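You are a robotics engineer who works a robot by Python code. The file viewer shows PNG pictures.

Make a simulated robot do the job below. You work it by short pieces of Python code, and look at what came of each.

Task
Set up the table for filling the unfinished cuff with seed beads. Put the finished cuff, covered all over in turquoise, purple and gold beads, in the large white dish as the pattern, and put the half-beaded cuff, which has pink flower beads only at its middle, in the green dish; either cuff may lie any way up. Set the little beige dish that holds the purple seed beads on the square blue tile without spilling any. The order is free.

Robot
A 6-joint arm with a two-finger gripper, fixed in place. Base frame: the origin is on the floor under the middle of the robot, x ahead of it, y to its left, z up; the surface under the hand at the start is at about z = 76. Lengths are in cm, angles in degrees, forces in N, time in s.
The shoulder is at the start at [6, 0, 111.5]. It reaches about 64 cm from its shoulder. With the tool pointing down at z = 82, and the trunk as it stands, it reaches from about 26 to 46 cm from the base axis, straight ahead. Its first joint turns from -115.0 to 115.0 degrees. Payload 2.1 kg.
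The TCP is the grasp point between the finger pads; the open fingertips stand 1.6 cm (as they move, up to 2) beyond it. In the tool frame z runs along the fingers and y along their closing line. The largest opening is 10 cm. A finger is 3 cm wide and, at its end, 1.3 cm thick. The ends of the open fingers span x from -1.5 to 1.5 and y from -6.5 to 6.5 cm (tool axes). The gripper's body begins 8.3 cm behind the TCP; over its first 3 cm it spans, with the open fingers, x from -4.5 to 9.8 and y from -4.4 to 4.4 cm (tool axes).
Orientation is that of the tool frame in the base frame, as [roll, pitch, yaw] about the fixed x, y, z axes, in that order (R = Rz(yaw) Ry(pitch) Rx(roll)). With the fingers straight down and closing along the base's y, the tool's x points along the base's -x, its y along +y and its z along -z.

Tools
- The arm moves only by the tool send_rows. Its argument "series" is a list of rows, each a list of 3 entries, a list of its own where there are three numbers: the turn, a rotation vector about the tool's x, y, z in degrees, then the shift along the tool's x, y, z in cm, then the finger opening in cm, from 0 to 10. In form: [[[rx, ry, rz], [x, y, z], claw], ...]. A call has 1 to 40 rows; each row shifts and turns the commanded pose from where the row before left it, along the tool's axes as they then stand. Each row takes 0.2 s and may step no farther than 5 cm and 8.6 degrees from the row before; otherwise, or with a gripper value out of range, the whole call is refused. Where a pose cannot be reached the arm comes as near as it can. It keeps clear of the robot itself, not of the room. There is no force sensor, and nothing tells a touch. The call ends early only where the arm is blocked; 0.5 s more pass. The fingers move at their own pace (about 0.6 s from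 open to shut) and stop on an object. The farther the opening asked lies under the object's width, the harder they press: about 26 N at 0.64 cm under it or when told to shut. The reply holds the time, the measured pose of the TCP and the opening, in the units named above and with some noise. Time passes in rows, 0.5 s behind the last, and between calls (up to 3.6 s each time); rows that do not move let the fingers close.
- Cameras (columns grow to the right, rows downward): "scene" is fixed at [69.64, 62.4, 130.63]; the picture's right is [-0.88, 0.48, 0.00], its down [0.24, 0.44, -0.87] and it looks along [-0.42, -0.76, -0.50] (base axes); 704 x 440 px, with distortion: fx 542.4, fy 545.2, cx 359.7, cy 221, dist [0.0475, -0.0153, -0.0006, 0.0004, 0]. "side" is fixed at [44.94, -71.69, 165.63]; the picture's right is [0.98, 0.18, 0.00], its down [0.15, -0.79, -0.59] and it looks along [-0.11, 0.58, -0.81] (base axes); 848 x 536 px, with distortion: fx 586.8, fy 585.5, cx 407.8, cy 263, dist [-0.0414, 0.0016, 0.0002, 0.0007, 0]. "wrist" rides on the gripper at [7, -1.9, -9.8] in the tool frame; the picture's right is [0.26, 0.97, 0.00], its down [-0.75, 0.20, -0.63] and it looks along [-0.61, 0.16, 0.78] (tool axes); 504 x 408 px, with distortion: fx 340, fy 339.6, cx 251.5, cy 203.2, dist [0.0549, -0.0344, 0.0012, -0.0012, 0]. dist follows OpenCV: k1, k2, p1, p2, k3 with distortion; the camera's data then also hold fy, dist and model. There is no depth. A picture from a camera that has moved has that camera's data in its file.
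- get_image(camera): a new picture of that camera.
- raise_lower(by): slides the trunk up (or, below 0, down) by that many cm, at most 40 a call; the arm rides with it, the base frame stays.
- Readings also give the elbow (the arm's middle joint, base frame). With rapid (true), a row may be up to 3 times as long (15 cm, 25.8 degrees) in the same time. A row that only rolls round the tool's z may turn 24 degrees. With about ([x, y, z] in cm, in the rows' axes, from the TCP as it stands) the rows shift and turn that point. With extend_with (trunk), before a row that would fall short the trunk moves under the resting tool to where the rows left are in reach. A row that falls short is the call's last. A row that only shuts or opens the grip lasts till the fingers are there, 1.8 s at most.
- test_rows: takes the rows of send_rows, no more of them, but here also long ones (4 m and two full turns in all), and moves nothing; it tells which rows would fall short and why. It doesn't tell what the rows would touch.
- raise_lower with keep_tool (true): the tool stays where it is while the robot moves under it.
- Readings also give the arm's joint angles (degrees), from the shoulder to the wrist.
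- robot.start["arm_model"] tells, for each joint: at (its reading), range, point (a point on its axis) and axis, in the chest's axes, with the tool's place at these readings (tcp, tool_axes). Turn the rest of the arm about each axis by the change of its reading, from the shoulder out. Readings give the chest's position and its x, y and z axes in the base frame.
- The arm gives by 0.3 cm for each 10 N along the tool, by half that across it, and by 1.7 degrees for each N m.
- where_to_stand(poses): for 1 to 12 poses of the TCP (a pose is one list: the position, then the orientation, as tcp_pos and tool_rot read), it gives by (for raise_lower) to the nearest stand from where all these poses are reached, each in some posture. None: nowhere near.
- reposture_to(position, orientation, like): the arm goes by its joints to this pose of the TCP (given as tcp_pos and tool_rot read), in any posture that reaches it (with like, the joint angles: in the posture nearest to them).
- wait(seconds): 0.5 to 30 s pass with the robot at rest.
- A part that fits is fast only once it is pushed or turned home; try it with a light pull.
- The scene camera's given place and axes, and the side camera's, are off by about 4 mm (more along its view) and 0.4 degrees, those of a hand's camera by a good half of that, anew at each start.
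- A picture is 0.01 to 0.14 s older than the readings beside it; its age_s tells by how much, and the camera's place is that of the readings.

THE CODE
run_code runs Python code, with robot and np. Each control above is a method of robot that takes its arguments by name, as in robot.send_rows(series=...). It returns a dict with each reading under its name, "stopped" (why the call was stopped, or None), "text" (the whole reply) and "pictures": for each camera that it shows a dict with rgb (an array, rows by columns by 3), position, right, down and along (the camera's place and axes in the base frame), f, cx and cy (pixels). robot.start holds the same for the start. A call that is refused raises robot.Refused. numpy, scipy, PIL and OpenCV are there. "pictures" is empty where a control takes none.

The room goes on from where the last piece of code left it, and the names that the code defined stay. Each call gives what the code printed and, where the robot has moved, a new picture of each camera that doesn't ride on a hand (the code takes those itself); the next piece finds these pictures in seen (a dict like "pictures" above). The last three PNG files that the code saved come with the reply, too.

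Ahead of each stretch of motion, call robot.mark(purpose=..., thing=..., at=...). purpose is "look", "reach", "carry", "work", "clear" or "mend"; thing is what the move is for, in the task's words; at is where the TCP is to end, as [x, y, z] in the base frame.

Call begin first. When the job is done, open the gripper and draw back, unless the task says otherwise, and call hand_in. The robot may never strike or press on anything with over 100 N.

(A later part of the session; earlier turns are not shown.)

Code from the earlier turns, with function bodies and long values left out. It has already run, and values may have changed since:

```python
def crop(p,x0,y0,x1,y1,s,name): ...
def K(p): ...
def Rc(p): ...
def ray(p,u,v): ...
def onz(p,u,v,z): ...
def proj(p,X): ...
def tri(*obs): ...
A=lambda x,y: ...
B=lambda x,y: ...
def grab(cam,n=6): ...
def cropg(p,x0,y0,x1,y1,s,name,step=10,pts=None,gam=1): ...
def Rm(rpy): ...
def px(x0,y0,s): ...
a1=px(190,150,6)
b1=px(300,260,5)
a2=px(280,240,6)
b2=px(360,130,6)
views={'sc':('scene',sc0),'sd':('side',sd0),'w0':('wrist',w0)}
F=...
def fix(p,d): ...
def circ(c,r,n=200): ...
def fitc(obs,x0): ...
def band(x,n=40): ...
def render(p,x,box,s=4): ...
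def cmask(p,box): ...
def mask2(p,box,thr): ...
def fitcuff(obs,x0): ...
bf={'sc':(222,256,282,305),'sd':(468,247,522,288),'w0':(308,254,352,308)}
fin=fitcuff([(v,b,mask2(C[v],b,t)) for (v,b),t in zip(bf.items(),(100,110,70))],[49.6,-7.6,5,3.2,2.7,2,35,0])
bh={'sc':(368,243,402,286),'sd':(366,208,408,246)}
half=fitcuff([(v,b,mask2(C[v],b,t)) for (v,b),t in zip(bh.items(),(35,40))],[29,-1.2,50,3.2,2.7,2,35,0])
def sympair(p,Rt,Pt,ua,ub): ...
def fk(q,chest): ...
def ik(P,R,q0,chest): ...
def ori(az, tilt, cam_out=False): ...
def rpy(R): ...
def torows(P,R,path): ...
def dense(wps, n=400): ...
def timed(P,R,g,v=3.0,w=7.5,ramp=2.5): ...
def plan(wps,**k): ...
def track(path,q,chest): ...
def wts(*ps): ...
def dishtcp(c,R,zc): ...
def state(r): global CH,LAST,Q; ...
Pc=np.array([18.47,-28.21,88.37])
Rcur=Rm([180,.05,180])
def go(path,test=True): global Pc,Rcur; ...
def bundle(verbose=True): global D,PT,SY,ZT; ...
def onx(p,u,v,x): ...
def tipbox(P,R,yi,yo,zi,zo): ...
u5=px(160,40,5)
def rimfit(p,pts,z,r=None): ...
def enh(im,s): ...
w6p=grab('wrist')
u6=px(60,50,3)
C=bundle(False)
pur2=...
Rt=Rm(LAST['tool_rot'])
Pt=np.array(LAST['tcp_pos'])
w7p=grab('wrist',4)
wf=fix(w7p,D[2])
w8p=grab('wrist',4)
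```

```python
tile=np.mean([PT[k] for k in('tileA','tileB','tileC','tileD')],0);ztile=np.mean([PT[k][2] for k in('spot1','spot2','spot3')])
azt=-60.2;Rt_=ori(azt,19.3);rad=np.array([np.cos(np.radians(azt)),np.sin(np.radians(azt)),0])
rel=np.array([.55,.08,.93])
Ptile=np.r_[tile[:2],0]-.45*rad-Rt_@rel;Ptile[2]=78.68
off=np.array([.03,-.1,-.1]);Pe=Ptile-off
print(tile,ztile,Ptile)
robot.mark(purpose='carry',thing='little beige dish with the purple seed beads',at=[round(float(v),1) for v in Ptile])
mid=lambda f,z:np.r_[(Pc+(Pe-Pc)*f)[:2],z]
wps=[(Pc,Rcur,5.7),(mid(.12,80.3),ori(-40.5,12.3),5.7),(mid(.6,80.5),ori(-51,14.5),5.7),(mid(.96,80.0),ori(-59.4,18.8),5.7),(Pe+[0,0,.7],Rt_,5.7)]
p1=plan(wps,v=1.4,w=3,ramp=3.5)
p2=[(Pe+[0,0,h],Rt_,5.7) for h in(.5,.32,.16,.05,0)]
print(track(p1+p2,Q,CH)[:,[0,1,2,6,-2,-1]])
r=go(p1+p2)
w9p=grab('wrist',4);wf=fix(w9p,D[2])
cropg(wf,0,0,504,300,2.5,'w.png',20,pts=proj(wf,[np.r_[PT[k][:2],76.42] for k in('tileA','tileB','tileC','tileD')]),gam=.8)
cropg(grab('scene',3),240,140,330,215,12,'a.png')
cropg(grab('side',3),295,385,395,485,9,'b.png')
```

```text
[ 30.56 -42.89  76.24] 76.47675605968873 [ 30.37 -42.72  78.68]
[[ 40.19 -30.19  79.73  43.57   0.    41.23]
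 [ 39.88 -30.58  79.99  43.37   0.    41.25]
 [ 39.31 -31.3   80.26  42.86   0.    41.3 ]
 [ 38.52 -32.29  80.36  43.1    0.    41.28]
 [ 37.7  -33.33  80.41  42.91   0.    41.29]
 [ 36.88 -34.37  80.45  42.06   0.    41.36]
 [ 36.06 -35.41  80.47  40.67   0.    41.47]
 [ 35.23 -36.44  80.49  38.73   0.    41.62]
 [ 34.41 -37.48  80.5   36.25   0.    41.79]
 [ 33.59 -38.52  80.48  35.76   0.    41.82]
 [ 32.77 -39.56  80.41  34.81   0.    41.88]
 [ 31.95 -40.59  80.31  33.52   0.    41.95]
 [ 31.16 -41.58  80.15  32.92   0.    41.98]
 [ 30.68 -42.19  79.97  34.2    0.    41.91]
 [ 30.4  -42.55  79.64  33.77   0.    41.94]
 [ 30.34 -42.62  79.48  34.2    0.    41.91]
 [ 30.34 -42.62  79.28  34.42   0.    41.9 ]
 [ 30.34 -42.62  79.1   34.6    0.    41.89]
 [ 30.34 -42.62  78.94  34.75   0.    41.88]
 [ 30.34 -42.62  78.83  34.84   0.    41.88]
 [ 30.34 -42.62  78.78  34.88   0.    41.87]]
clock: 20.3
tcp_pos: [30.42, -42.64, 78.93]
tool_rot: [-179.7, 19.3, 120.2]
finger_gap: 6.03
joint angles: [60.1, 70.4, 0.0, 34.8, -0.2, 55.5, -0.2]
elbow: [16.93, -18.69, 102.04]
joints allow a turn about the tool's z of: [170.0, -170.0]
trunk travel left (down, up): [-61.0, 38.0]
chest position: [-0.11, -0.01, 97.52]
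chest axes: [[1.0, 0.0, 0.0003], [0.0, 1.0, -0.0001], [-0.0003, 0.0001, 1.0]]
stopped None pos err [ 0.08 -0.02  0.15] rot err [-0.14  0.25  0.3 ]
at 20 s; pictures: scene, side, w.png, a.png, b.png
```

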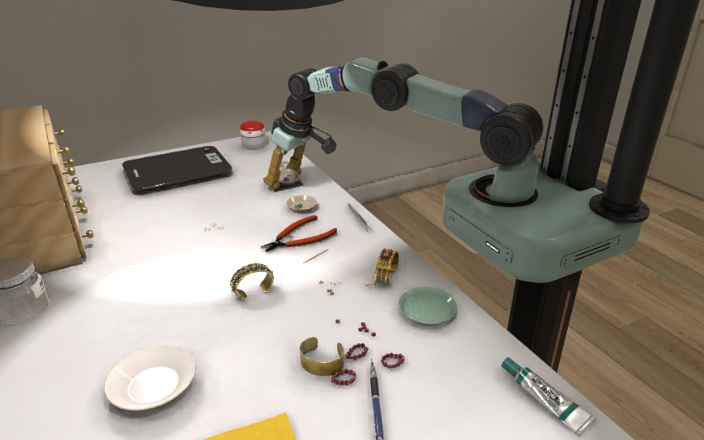

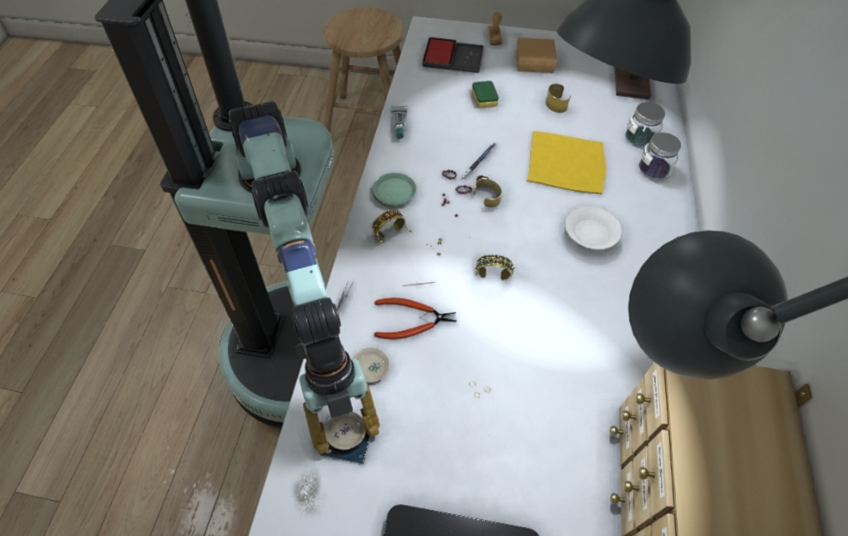

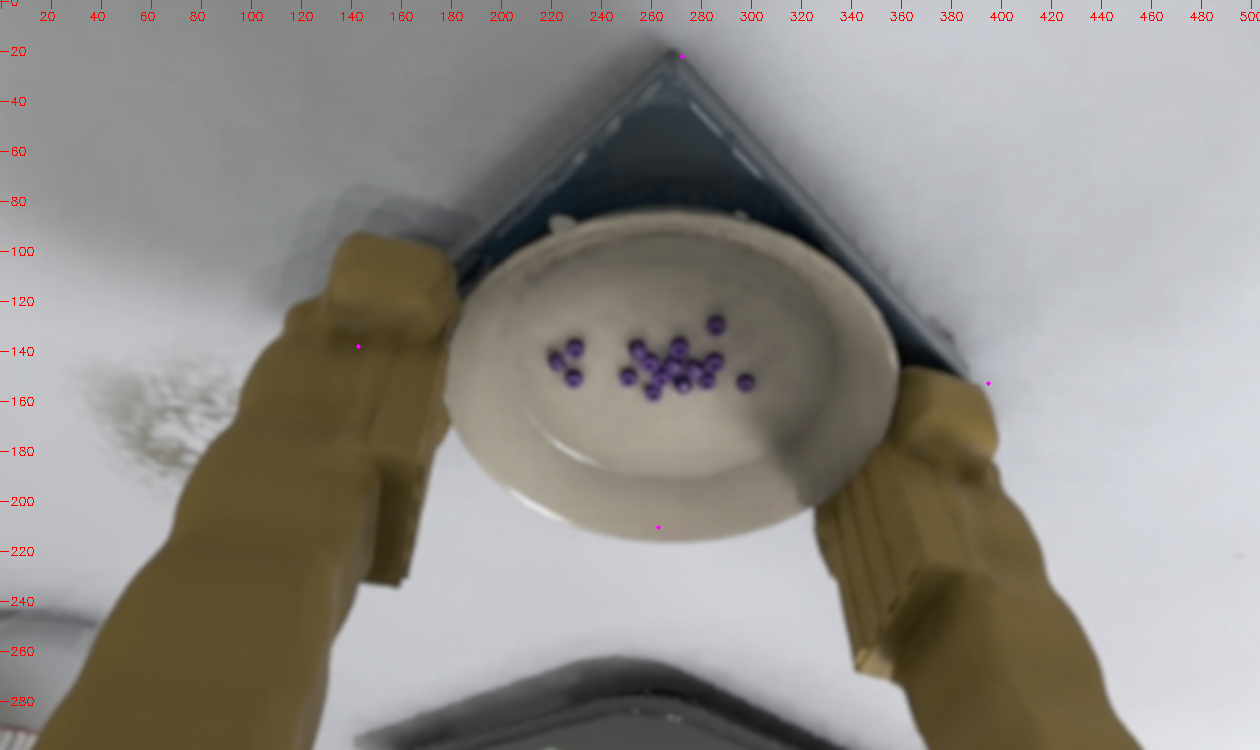

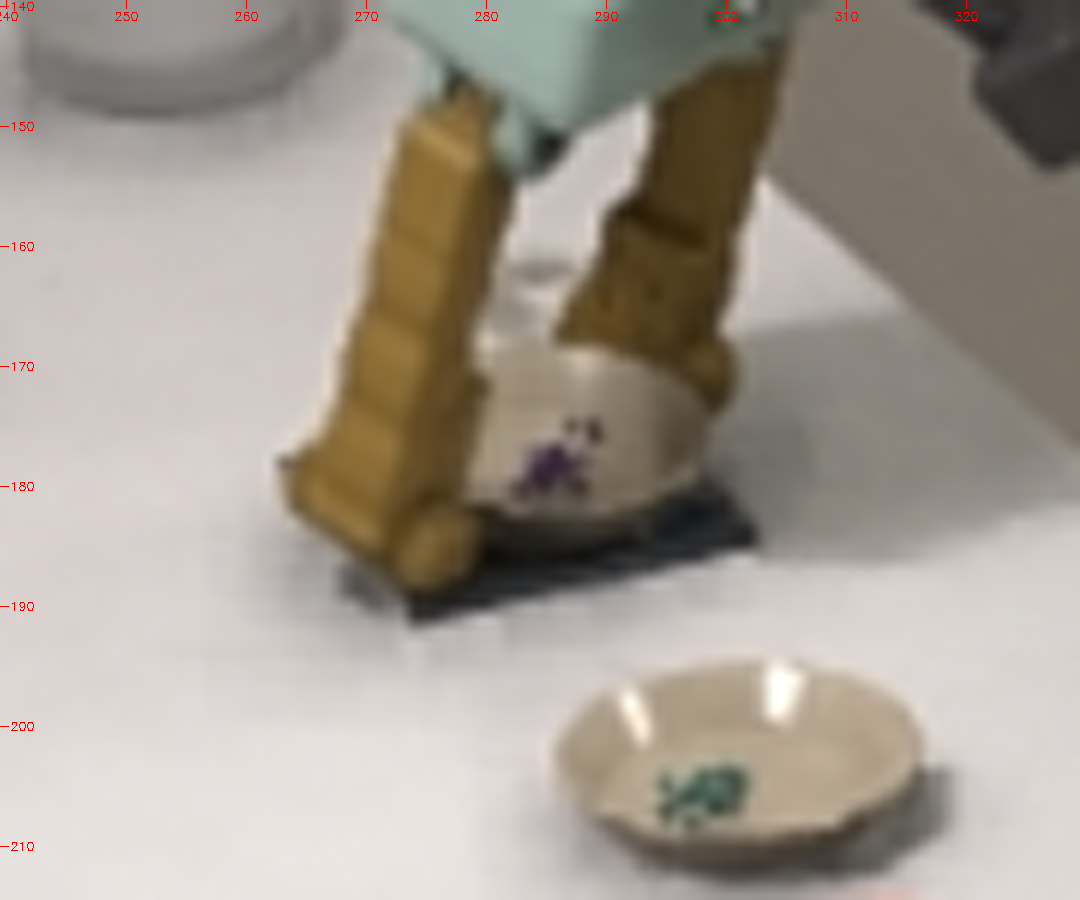

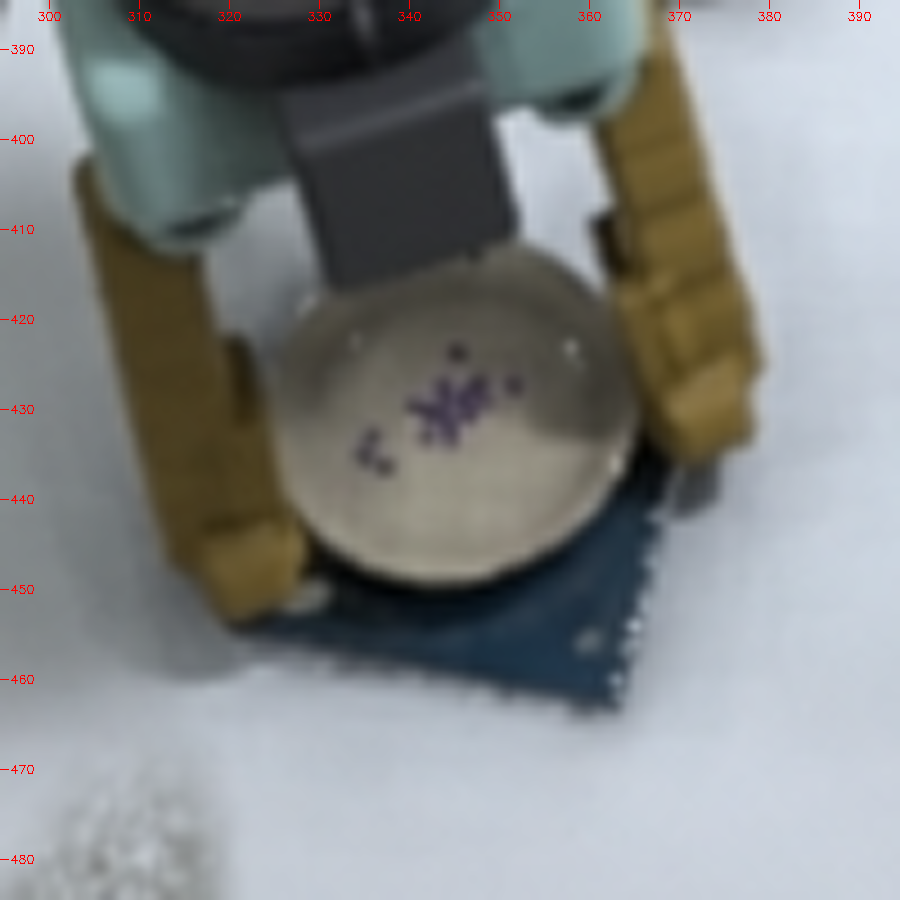

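```python
fin=fitcuff([(v,b,mask2(C[v],b,t)) for (v,b),t in zip(bf.items(),(100,110,70))],fin)
half=fitcuff([(v,b,mask2(C[v],b,t)) for (v,b),t in zip(bh.items(),(35,40))],half)
grn=fitc({'sc':[a2(*q) for q in[(712,378),(1062,405),(870,279),(905,507)]],'sd':[b2(*q) for q in[(78,355),(337,352),(208,256),(205,455)]]},[27,9,77,4])
Rh=ori(half[2],0,True);Ph=np.array([half[0],half[1],80.7])
up=Pc+[0,0,.15]
wps=[(up,Rcur,7.7),(up-3*Rcur[:,2],Rcur,7.7),(np.array([28.8,-33,86.0]),ori(-78,13),7.2),(np.array([28.7,-12,87.5]),ori(-123,3),5.5),(Ph+[0,0,5.5],Rh,5.0)]
ptr=plan(wps,v=4,w=8,ramp=2.5)
print(track(ptr,Q,CH))
print(robot.test_rows(series=torows(Pc,Rcur,ptr))['text'])
```

```text
[49.9  -7.81  3.31  3.23  2.53  2.06 27.05 -1.7 ] 131.79295495930538
[28.61 -1.05 40.78  3.02  2.59  2.17 30.38 -1.61] 56.12353977781656
[27.73  9.34 76.96  4.54] 0.17
[[ 30.22 -42.55  79.69   7.7   60.23  68.92  35.54   0.02  56.25  -0.04
    0.    41.83]
 [ 29.85 -41.75  81.78   7.7   60.12  61.71  44.32  -0.06  54.71   0.19
    0.    41.17]
 [ 29.37 -39.47  83.69   7.51  58.1   54.08  53.29  -2.86  55.96  10.27
    0.    40.24]
 [ 28.96 -36.01  85.23   7.34  55.12  44.66  66.37  -5.29  55.02  20.57
    0.    38.45]
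 [ 28.79 -32.5   86.08   7.15  51.62  37.71  76.19  -7.06  54.98  31.28
    0.    36.77]
 [ 28.77 -29.43  86.47   6.87  48.36  32.67  83.59  -7.81  54.9   42.55
    0.    35.33]
 [ 28.75 -25.87  86.82   6.58  44.3   27.35  91.26  -8.08  54.89  54.37
    0.    33.68]
 [ 28.74 -22.07  87.11   6.3   39.59  22.31  98.29  -7.75  55.15  66.43
    0.    32.04]
 [ 28.73 -18.27  87.33   6.02  34.43  17.9  104.23  -6.78  55.66  78.52
    0.    30.56]
 [ 28.71 -14.69  87.46   5.74  29.21  14.33 108.9   -5.23  56.2   90.35
    0.    29.34]
 [ 28.7  -11.43  87.5    5.48  24.14  11.5  112.71  -3.4   56.3  101.5
    0.    28.3 ]
 [ 28.67  -7.62  87.3    5.32  16.79   8.39 117.53  -2.21  54.73 113.41
    0.    26.95]
 [ 28.64  -4.02  86.83   5.15   9.23   6.7  121.27  -1.01  52.5  125.66
    0.    25.87]
 [ 28.61  -1.79  86.38   5.04   4.26   6.32 123.22  -0.25  50.6  133.84
    0.    25.3 ]
 [ 28.61  -1.05  86.2    5.     2.6    6.32 123.8    0.    49.88 136.63
    0.    25.12]]
every row is in reach
at 20 s; pictures: scene, side
```

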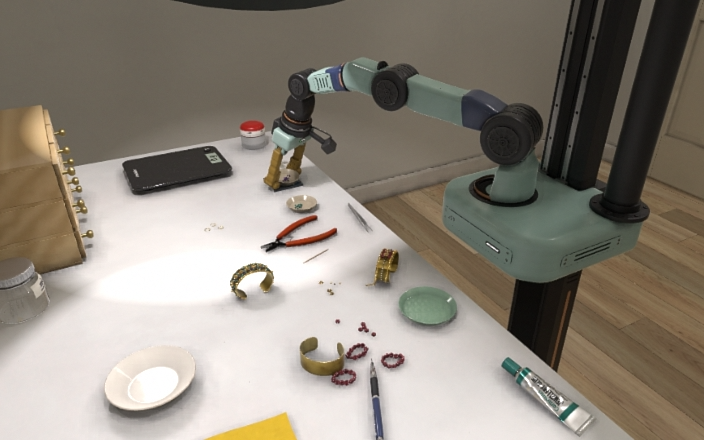

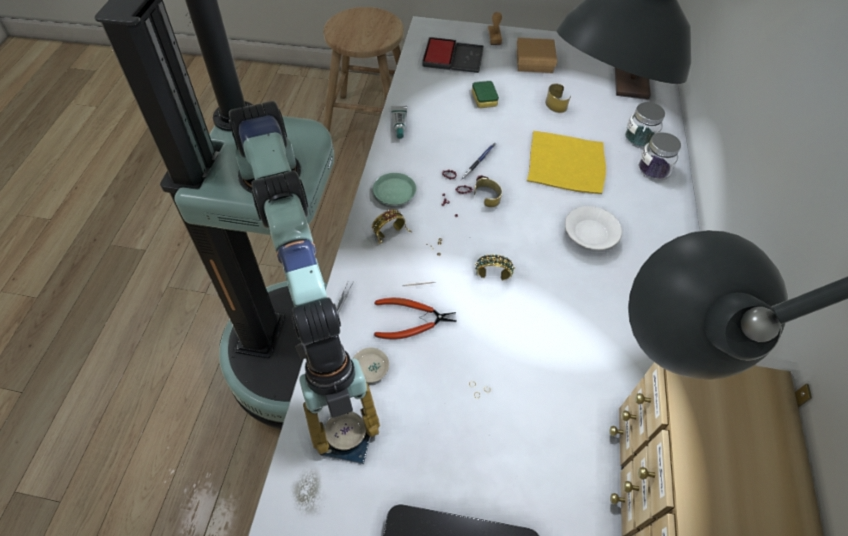

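```python
robot.mark(purpose='clear',thing='little beige dish with the purple seed beads',at=[round(float(v),1) for v in up-3*Rcur[:,2]])
r=go([(Pc,Rcur,6.1),(Pc,Rcur,6.1),(up,Rcur,7.7),(up,Rcur,7.7)])
w10p=grab('wrist',4);wf=fix(w10p,D[2])
cropg(wf,0,0,504,300,2.5,'w.png',20,pts=proj(wf,[np.r_[PT[k][:2],76.42] for k in('tileA','tileB','tileC','tileD')]),gam=.8)
cropg(grab('side',3),295,385,395,485,9,'b.png')
```

```text
clock: 21.4
tcp_pos: [30.42, -42.67, 78.94]
tool_rot: [-179.9, 19.1, 119.6]
finger_gap: 7.71
joint angles: [60.1, 70.7, 0.0, 34.1, -0.4, 56.0, 0.5]
elbow: [16.82, -18.5, 102.06]
joints allow a turn about the tool's z of: [170.0, -170.0]
trunk travel left (down, up): [-61.0, 38.0]
chest position: [-0.08, -0.02, 97.52]
chest axes: [[1.0, 0.0001, 0.0], [-0.0001, 1.0, 0.0], [0.0, 0.0, 1.0]]
stopped None pos err [ 0.08 -0.05  0.01] rot err [ 0.13  0.18 -0.23]
at 21 s; pictures: scene, side, w.png, b.png
```

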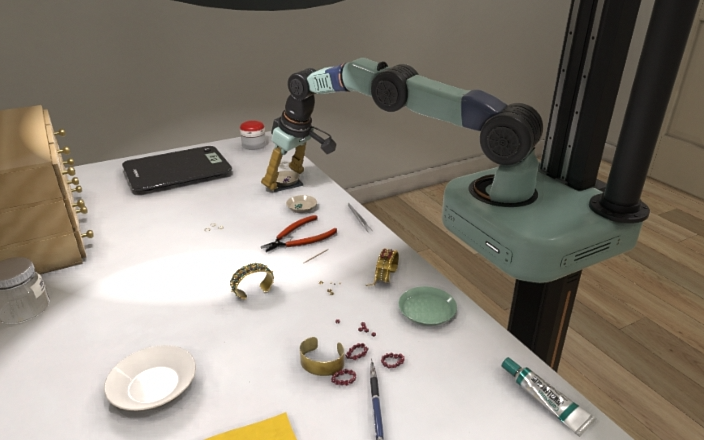

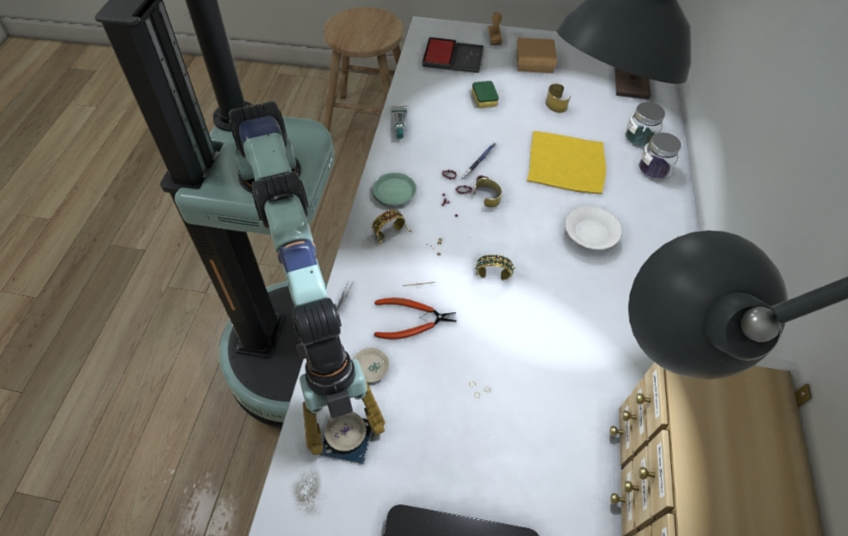

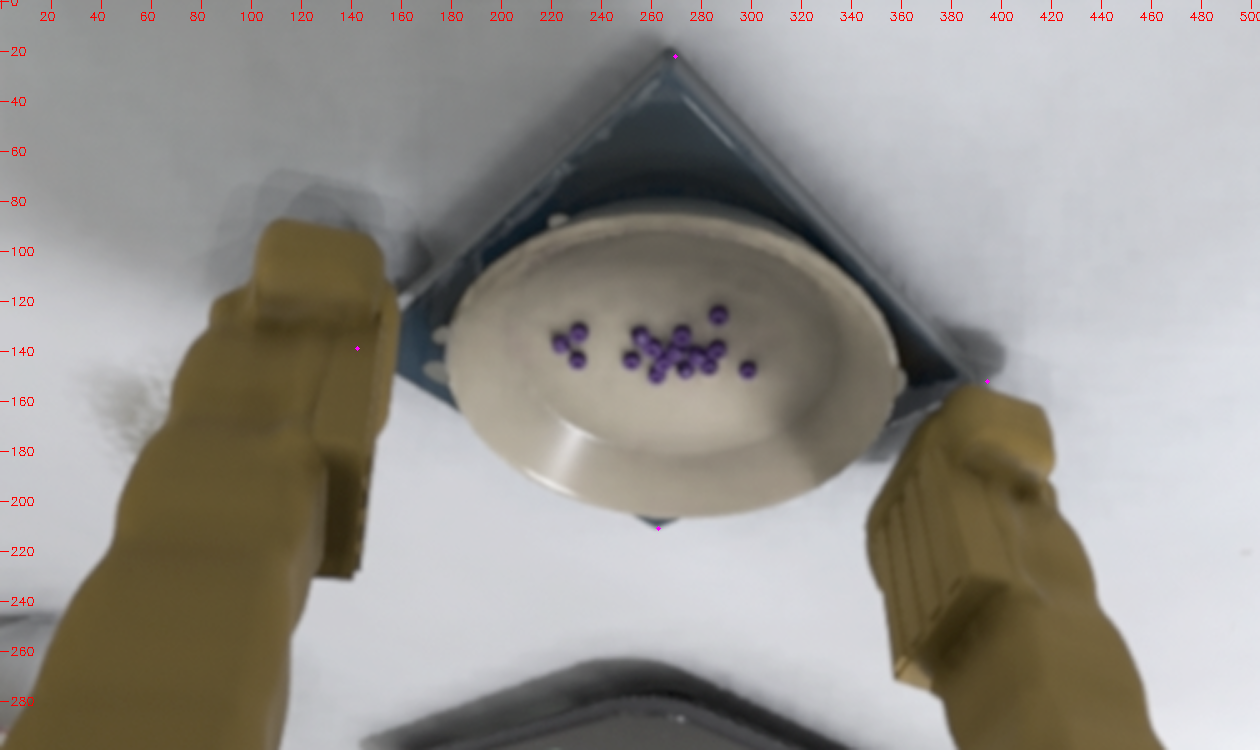

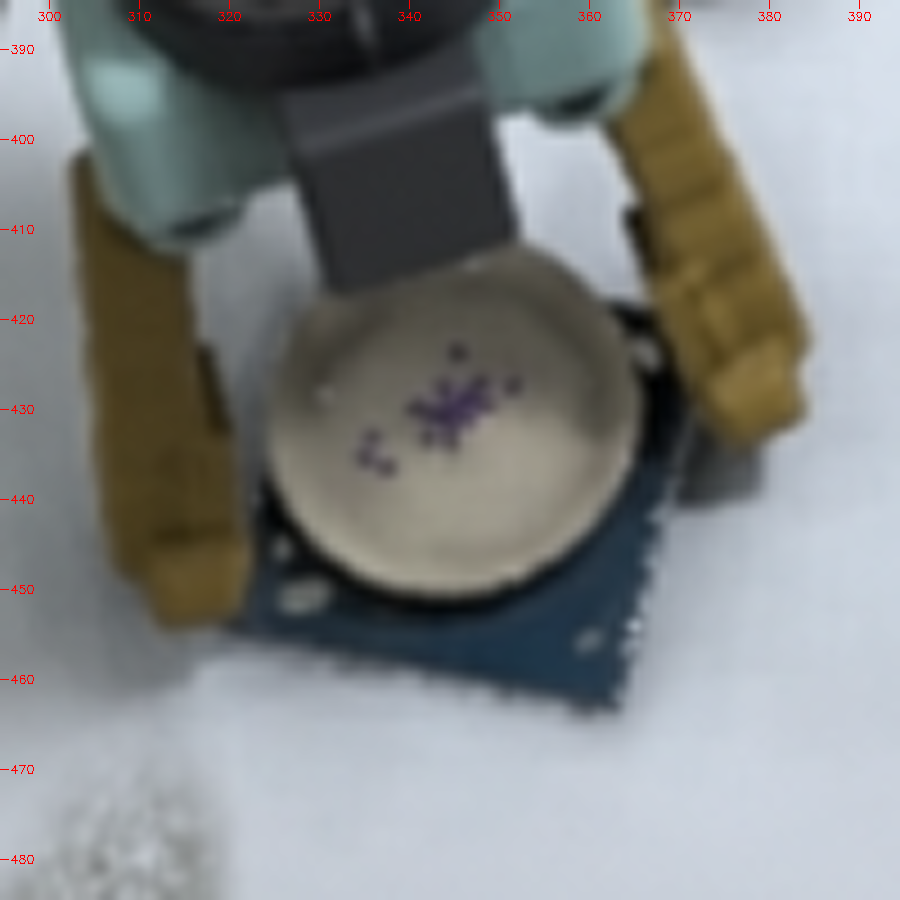

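```python
robot.mark(purpose='reach',thing='half-beaded cuff',at=[round(float(v),1) for v in Ph])
ptr=[(p,R,(7.7 if i<3 else 5.0)) for i,(p,R,g) in enumerate(ptr)]
r=go(ptr)
w11p=grab('wrist');wf=fix(w11p,D[2])
cropg(wf,0,0,504,408,2.5,'w.png',20,pts=proj(wf,np.vstack(band(half)+(circ(grn[:3],grn[3],40),))),gam=.7)
sc11=grab('scene',4);sd11=grab('side',4)
cropg(sc11,240,150,330,230,11,'a.png')
cropg(sd11,295,340,400,485,7,'b.png')
```

```text
clock: 24.9
tcp_pos: [28.59, -1.01, 86.24]
tool_rot: [179.8, 0.1, 41.0]
finger_gap: 5.05
joint angles: [2.7, 6.1, 0.0, 124.4, -0.3, 49.5, 136.5]
elbow: [11.29, -0.05, 118.98]
joints allow a turn about the tool's z of: [30.0, -310.0]
trunk travel left (down, up): [-61.0, 38.0]
chest position: [-0.07, -0.01, 97.52]
chest axes: [[1.0, 0.0, -0.0001], [0.0, 1.0, -0.0001], [0.0001, 0.0001, 1.0]]
stopped None pos err [-0.02  0.04  0.04] rot err [-0.22 -0.06  0.22]
at 25 s; pictures: scene, side, w.png, a.png, b.png
```

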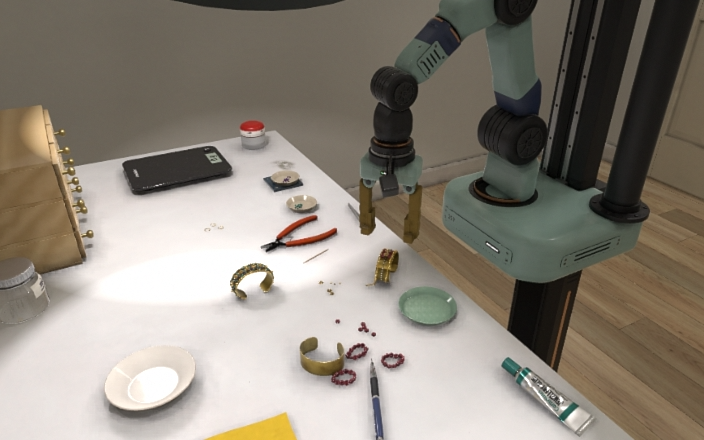

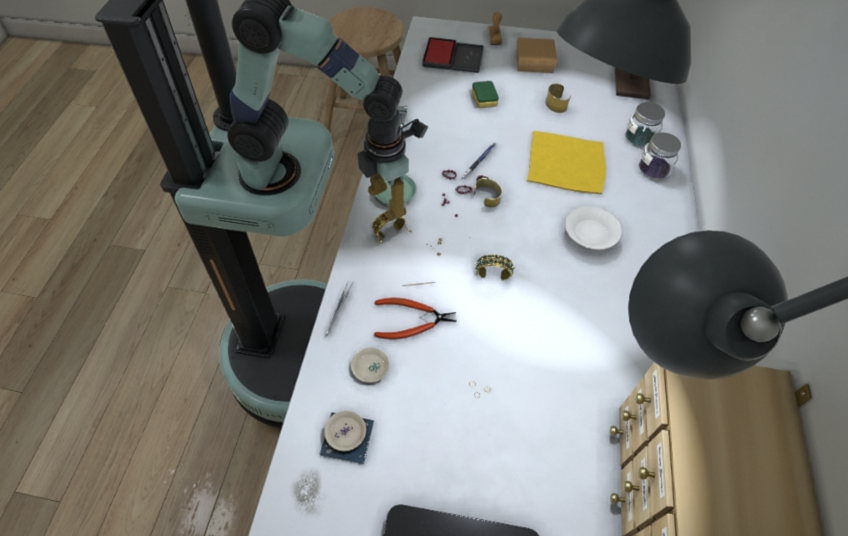

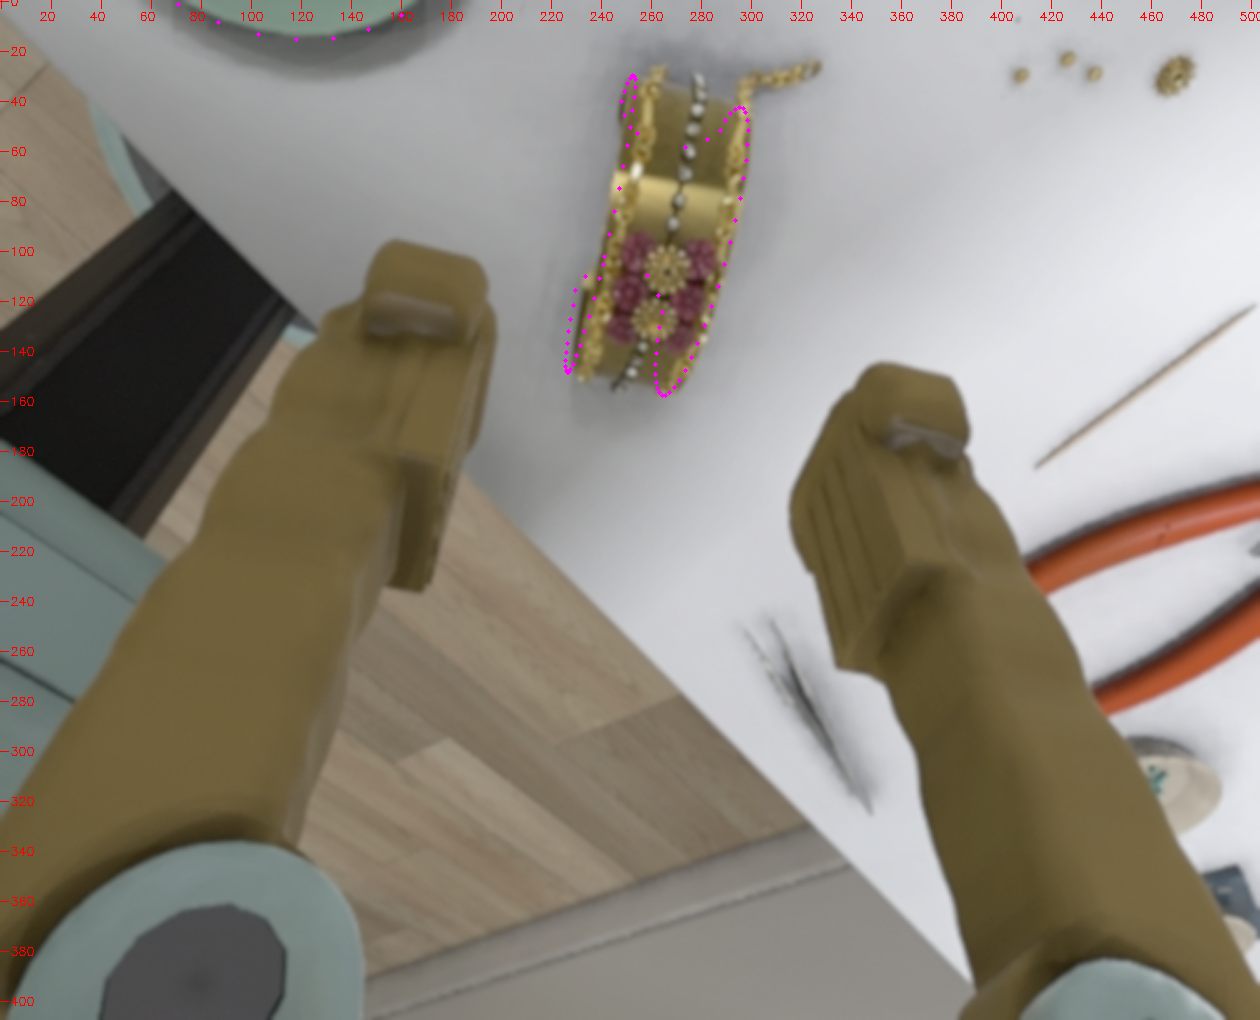

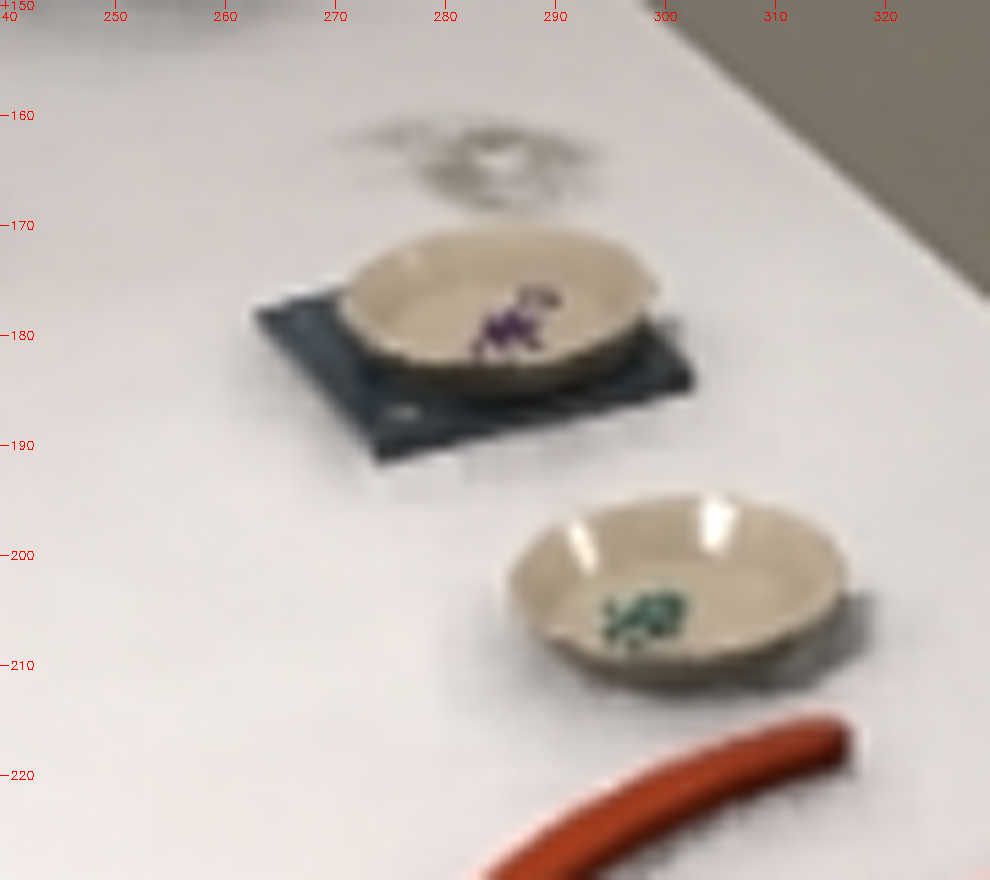

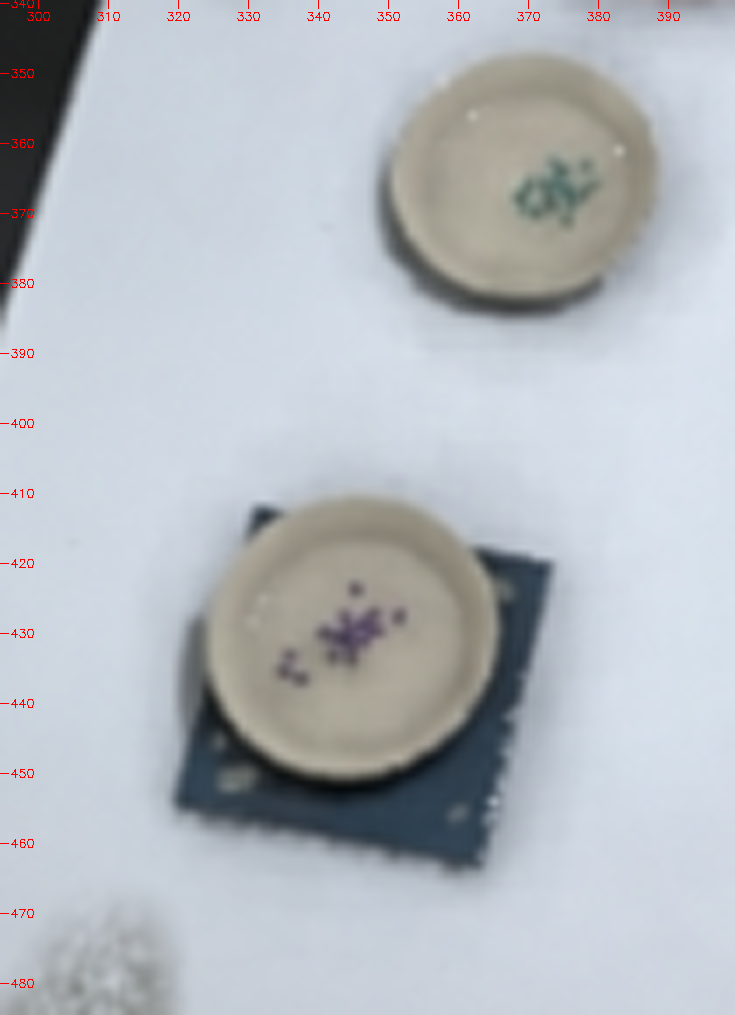

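```python
views['w11']=('wrist',w11p);u11=px(0,0,2.5)
F['needa'][1]['w11']=u11(1254,306);F['needb'][1]['w11']=u11(1035,467);F['seed'][1]['w11']=u11(1021,75);F['gold1'][1]['w11']=u11(1175,75)
C=bundle(False)
bx=(218,20,304,165);im=w11p['rgb'][20:165,218:304].astype(float)
m=np.clip(((im.max(-1)-im.min(-1))/(im.max(-1)+10)-.12)/.15,0,1)
from scipy.ndimage import binary_fill_holes,binary_closing
m=np.maximum(m,binary_fill_holes(binary_closing(m>.5,iterations=3))*1.)
half=fitcuff([(v,b,mask2(C[v],b,t)) for (v,b),t in zip(bh.items(),(35,40))]+[('w11',bx,m)],half)
cropg(C['w11'],200,10,340,175,6,'w.png',20,pts=proj(C['w11'],np.vstack(band(half))),gam=.7)
print('flowers',onz(C['w11'],266.5,108,80.8),onz(C['w11'],261,127.5,80.7),'tail',onz(C['w11'],327,26.5,ZT+.1),onz(C['sd'],378.5,243.5,ZT+.1))
grn=fitc({'sc':[a2(*q) for q in[(712,378),(1062,405),(870,279),(905,507)]],'sd':[b2(*q) for q in[(78,355),(337,352),(208,256),(205,455)]],'w11':[u11(310,36),u11(200,12),u11(400,12)]},[27,9,77,4])
grnb=fitc({'sc':[a2(*q) for q in[(745,402),(1027,422),(870,325)]],'sd':[b2(*q) for q in[(100,368),(315,365),(208,288)]]},[27,9,76.5,3.6])
v1=px(240,150,11);v2=px(295,340,7)
dish_end=fitc({'sc':[v1(*q) for q in[(337,300),(660,285),(510,225),(490,366)]],'sd':[v2(*q) for q in[(207,645),(499,625),(360,495),(345,780)]]},[30,-42,77.5,3.2])
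print('tile',np.mean([PT[k] for k in('tileA','tileB','tileC','tileD')],0))
```

```text
D [[ 0.13 -0.36  0.36  0.63 -0.44  0.04]
 [ 0.24  0.11 -0.11  0.34 -0.26 -0.05]
 [-0.31 -0.07  0.4  -0.2   0.14  0.01]] 
sig [0.02 0.11 0.09 0.11 0.1  0.08] 
ZT 75.93 +- 0.14 cost 32.76209556883381 pt sigma [0.09 0.05 0.14] SY [[ 1.    4.29 -2.16]
 [ 1.02  3.76 -2.07]] 
e [[-0.01 -0.01  0.01  0.    0.01 -0.02]
 [ 0.   -0.01  0.01 -0.02 -0.   -0.  ]
 [ 0.04  0.03 -0.03  0.02 -0.04  0.02]
 [-0.01  0.04  0.02  0.01 -0.    0.01]
 [-0.03 -0.09 -0.   -0.07  0.02  0.01]
 [ 0.01  0.03 -0.    0.03 -0.   -0.02]
 [-0.01 -0.01  0.   -0.01  0.01  0.01]]
{}
[28.76 -1.12 42.67  3.01  2.55  2.33 27.21  0.5 ] 314.2035210146797
flowers [29.25 -0.75 80.8 ] [28.49 -1.45 80.7 ] tail [33.21 -0.64 76.03] [27.44 -4.63 76.03]
[27.74  9.32 76.97  4.52] 0.18
[27.73  9.42 76.22  3.67] 0.06
[ 30.21 -42.3   77.6    3.25] 0.08
tile [ 30.57 -42.89  76.25]
at 25 s; pictures: w.png
```

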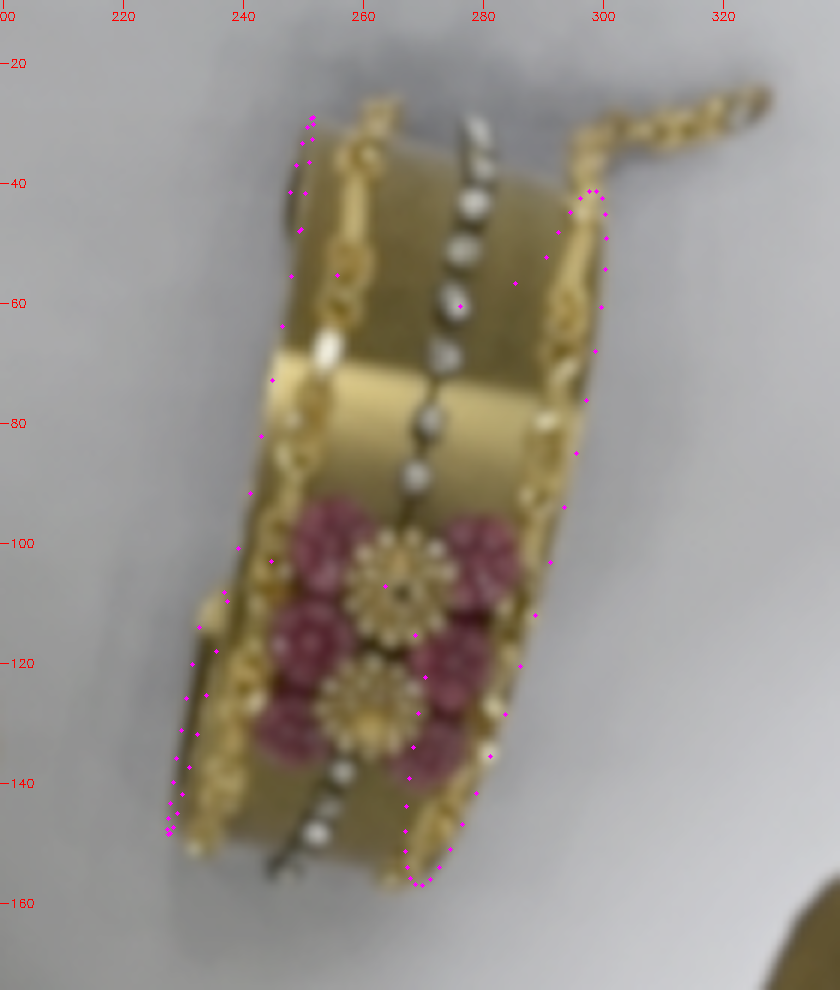

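```python
Rh=ori(42.5,0,True);Ph=np.array([28.77,-1.14,80.55])
robot.mark(purpose='reach',thing='half-beaded cuff',at=[round(float(v),1) for v in Ph])
p=plan([(Pc,Rcur,5),(Ph+[0,0,2.5],Rh,5),(Ph,Rh,5)],v=1.8,ramp=2)
p=[(a,b,4.2) for a,b,g in p]
r=go(p+[(Ph,Rh,4.2),(Ph,Rh,1.55),(Ph,Rh,1.55)])
w12p=grab('wrist',4);wf=fix(w12p,D[2])
cropg(wf,100,20,420,300,3.5,'w.png',20,pts=proj(wf,np.vstack(band(half))),gam=.7)
cropg(grab('scene',3),340,200,470,335,7,'a.png',gam=.8)
```

```text
clock: 27.5
tcp_pos: [28.96, -1.06, 80.49]
tool_rot: [179.9, 0.2, 42.3]
finger_gap: 1.7
joint angles: [2.6, 16.7, 0.0, 129.6, -0.4, 33.7, 135.5]
elbow: [15.2, -0.15, 117.71]
joints allow a turn about the tool's z of: [30.0, -300.0]
trunk travel left (down, up): [-61.0, 38.0]
chest position: [-0.08, -0.01, 97.52]
chest axes: [[1.0, 0.0, 0.0], [0.0, 1.0, -0.0001], [0.0, 0.0001, 1.0]]
stopped None pos err [ 0.19  0.08 -0.06] rot err [-0.21  0.08 -0.2 ]
at 28 s; pictures: scene, side, w.png, a.png
```

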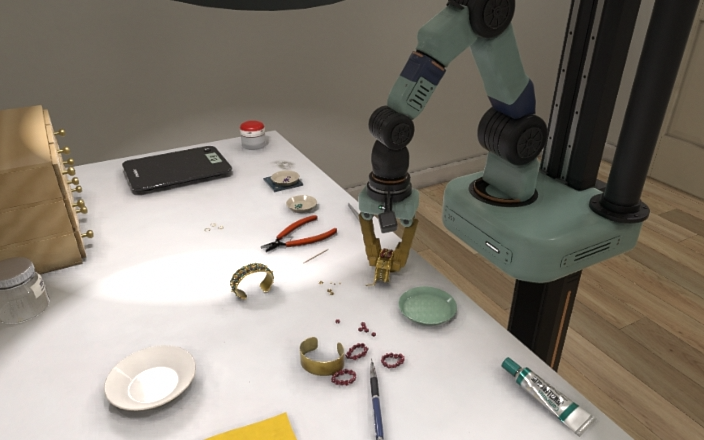

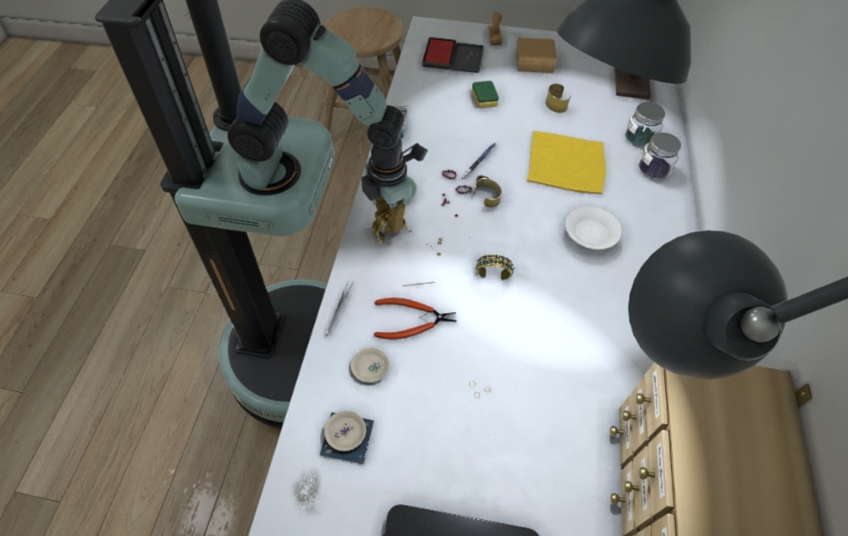

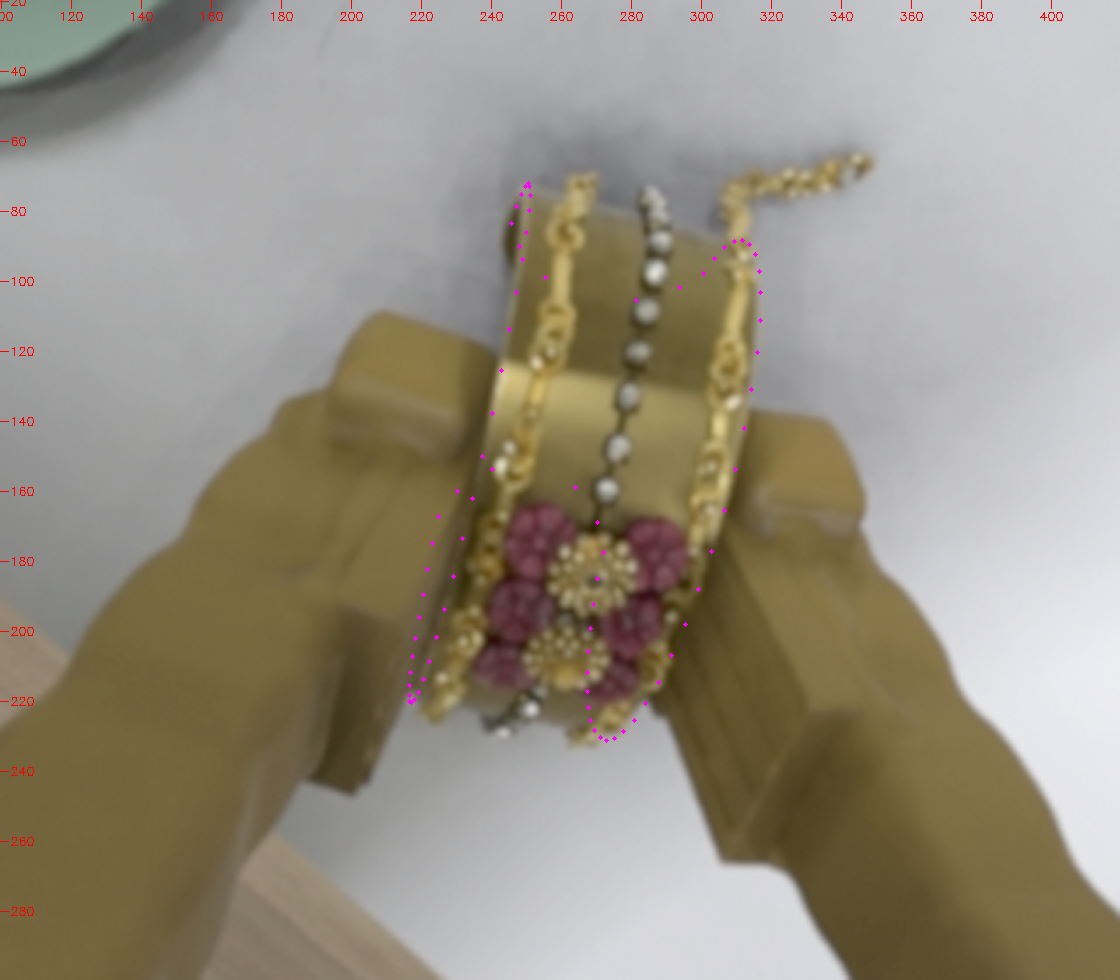

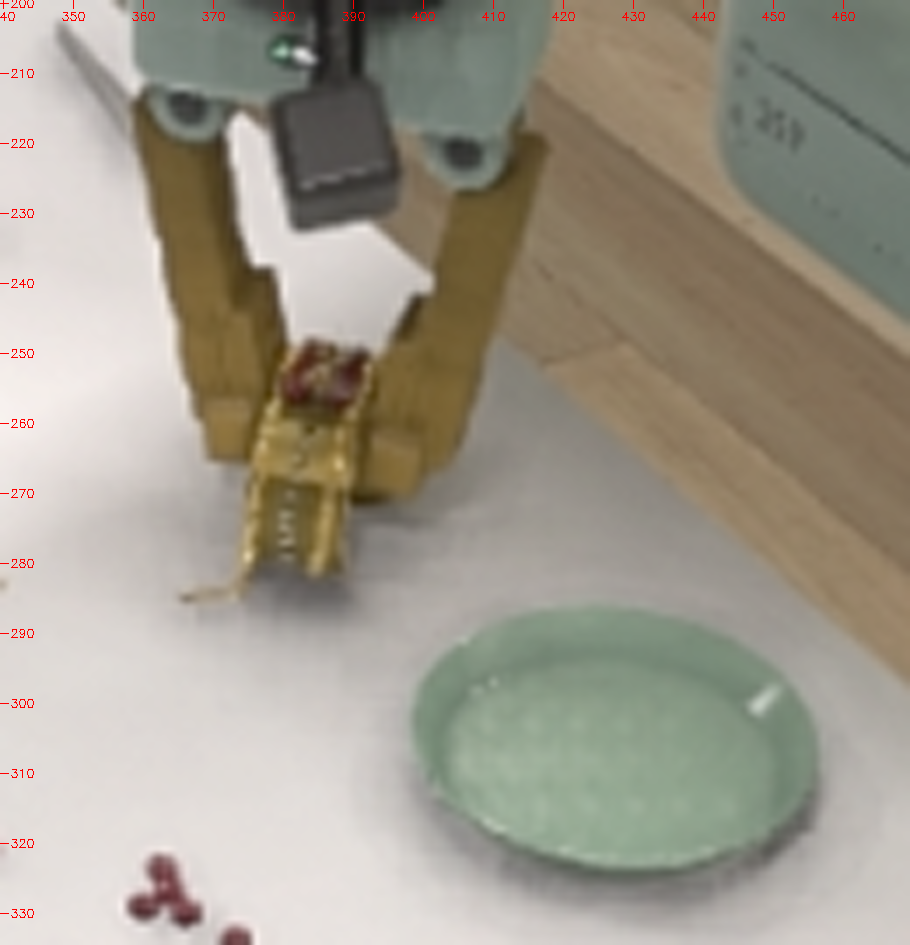

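```python
r=go([(Pc,Rcur,1.0)])
w13p=grab('wrist',4);wf=fix(w13p,D[2])
cropg(wf,100,20,420,300,3.5,'w.png',20,pts=proj(wf,np.vstack(band(half))),gam=.7)
```

```text
clock: 28.3
tcp_pos: [28.96, -1.06, 80.49]
tool_rot: [179.9, 0.2, 42.3]
finger_gap: 1.7
joint angles: [2.5, 16.8, 0.0, 129.5, -0.4, 33.7, 135.6]
elbow: [15.2, -0.15, 117.71]
joints allow a turn about the tool's z of: [30.0, -300.0]
trunk travel left (down, up): [-61.0, 38.0]
chest position: [-0.08, -0.01, 97.52]
chest axes: [[1.0, 0.0, 0.0], [0.0, 1.0, -0.0001], [0.0, 0.0001, 1.0]]
stopped None pos err [ 0.19  0.08 -0.06] rot err [-0.21  0.08 -0.2 ]
at 28 s; pictures: scene, side, w.png
```

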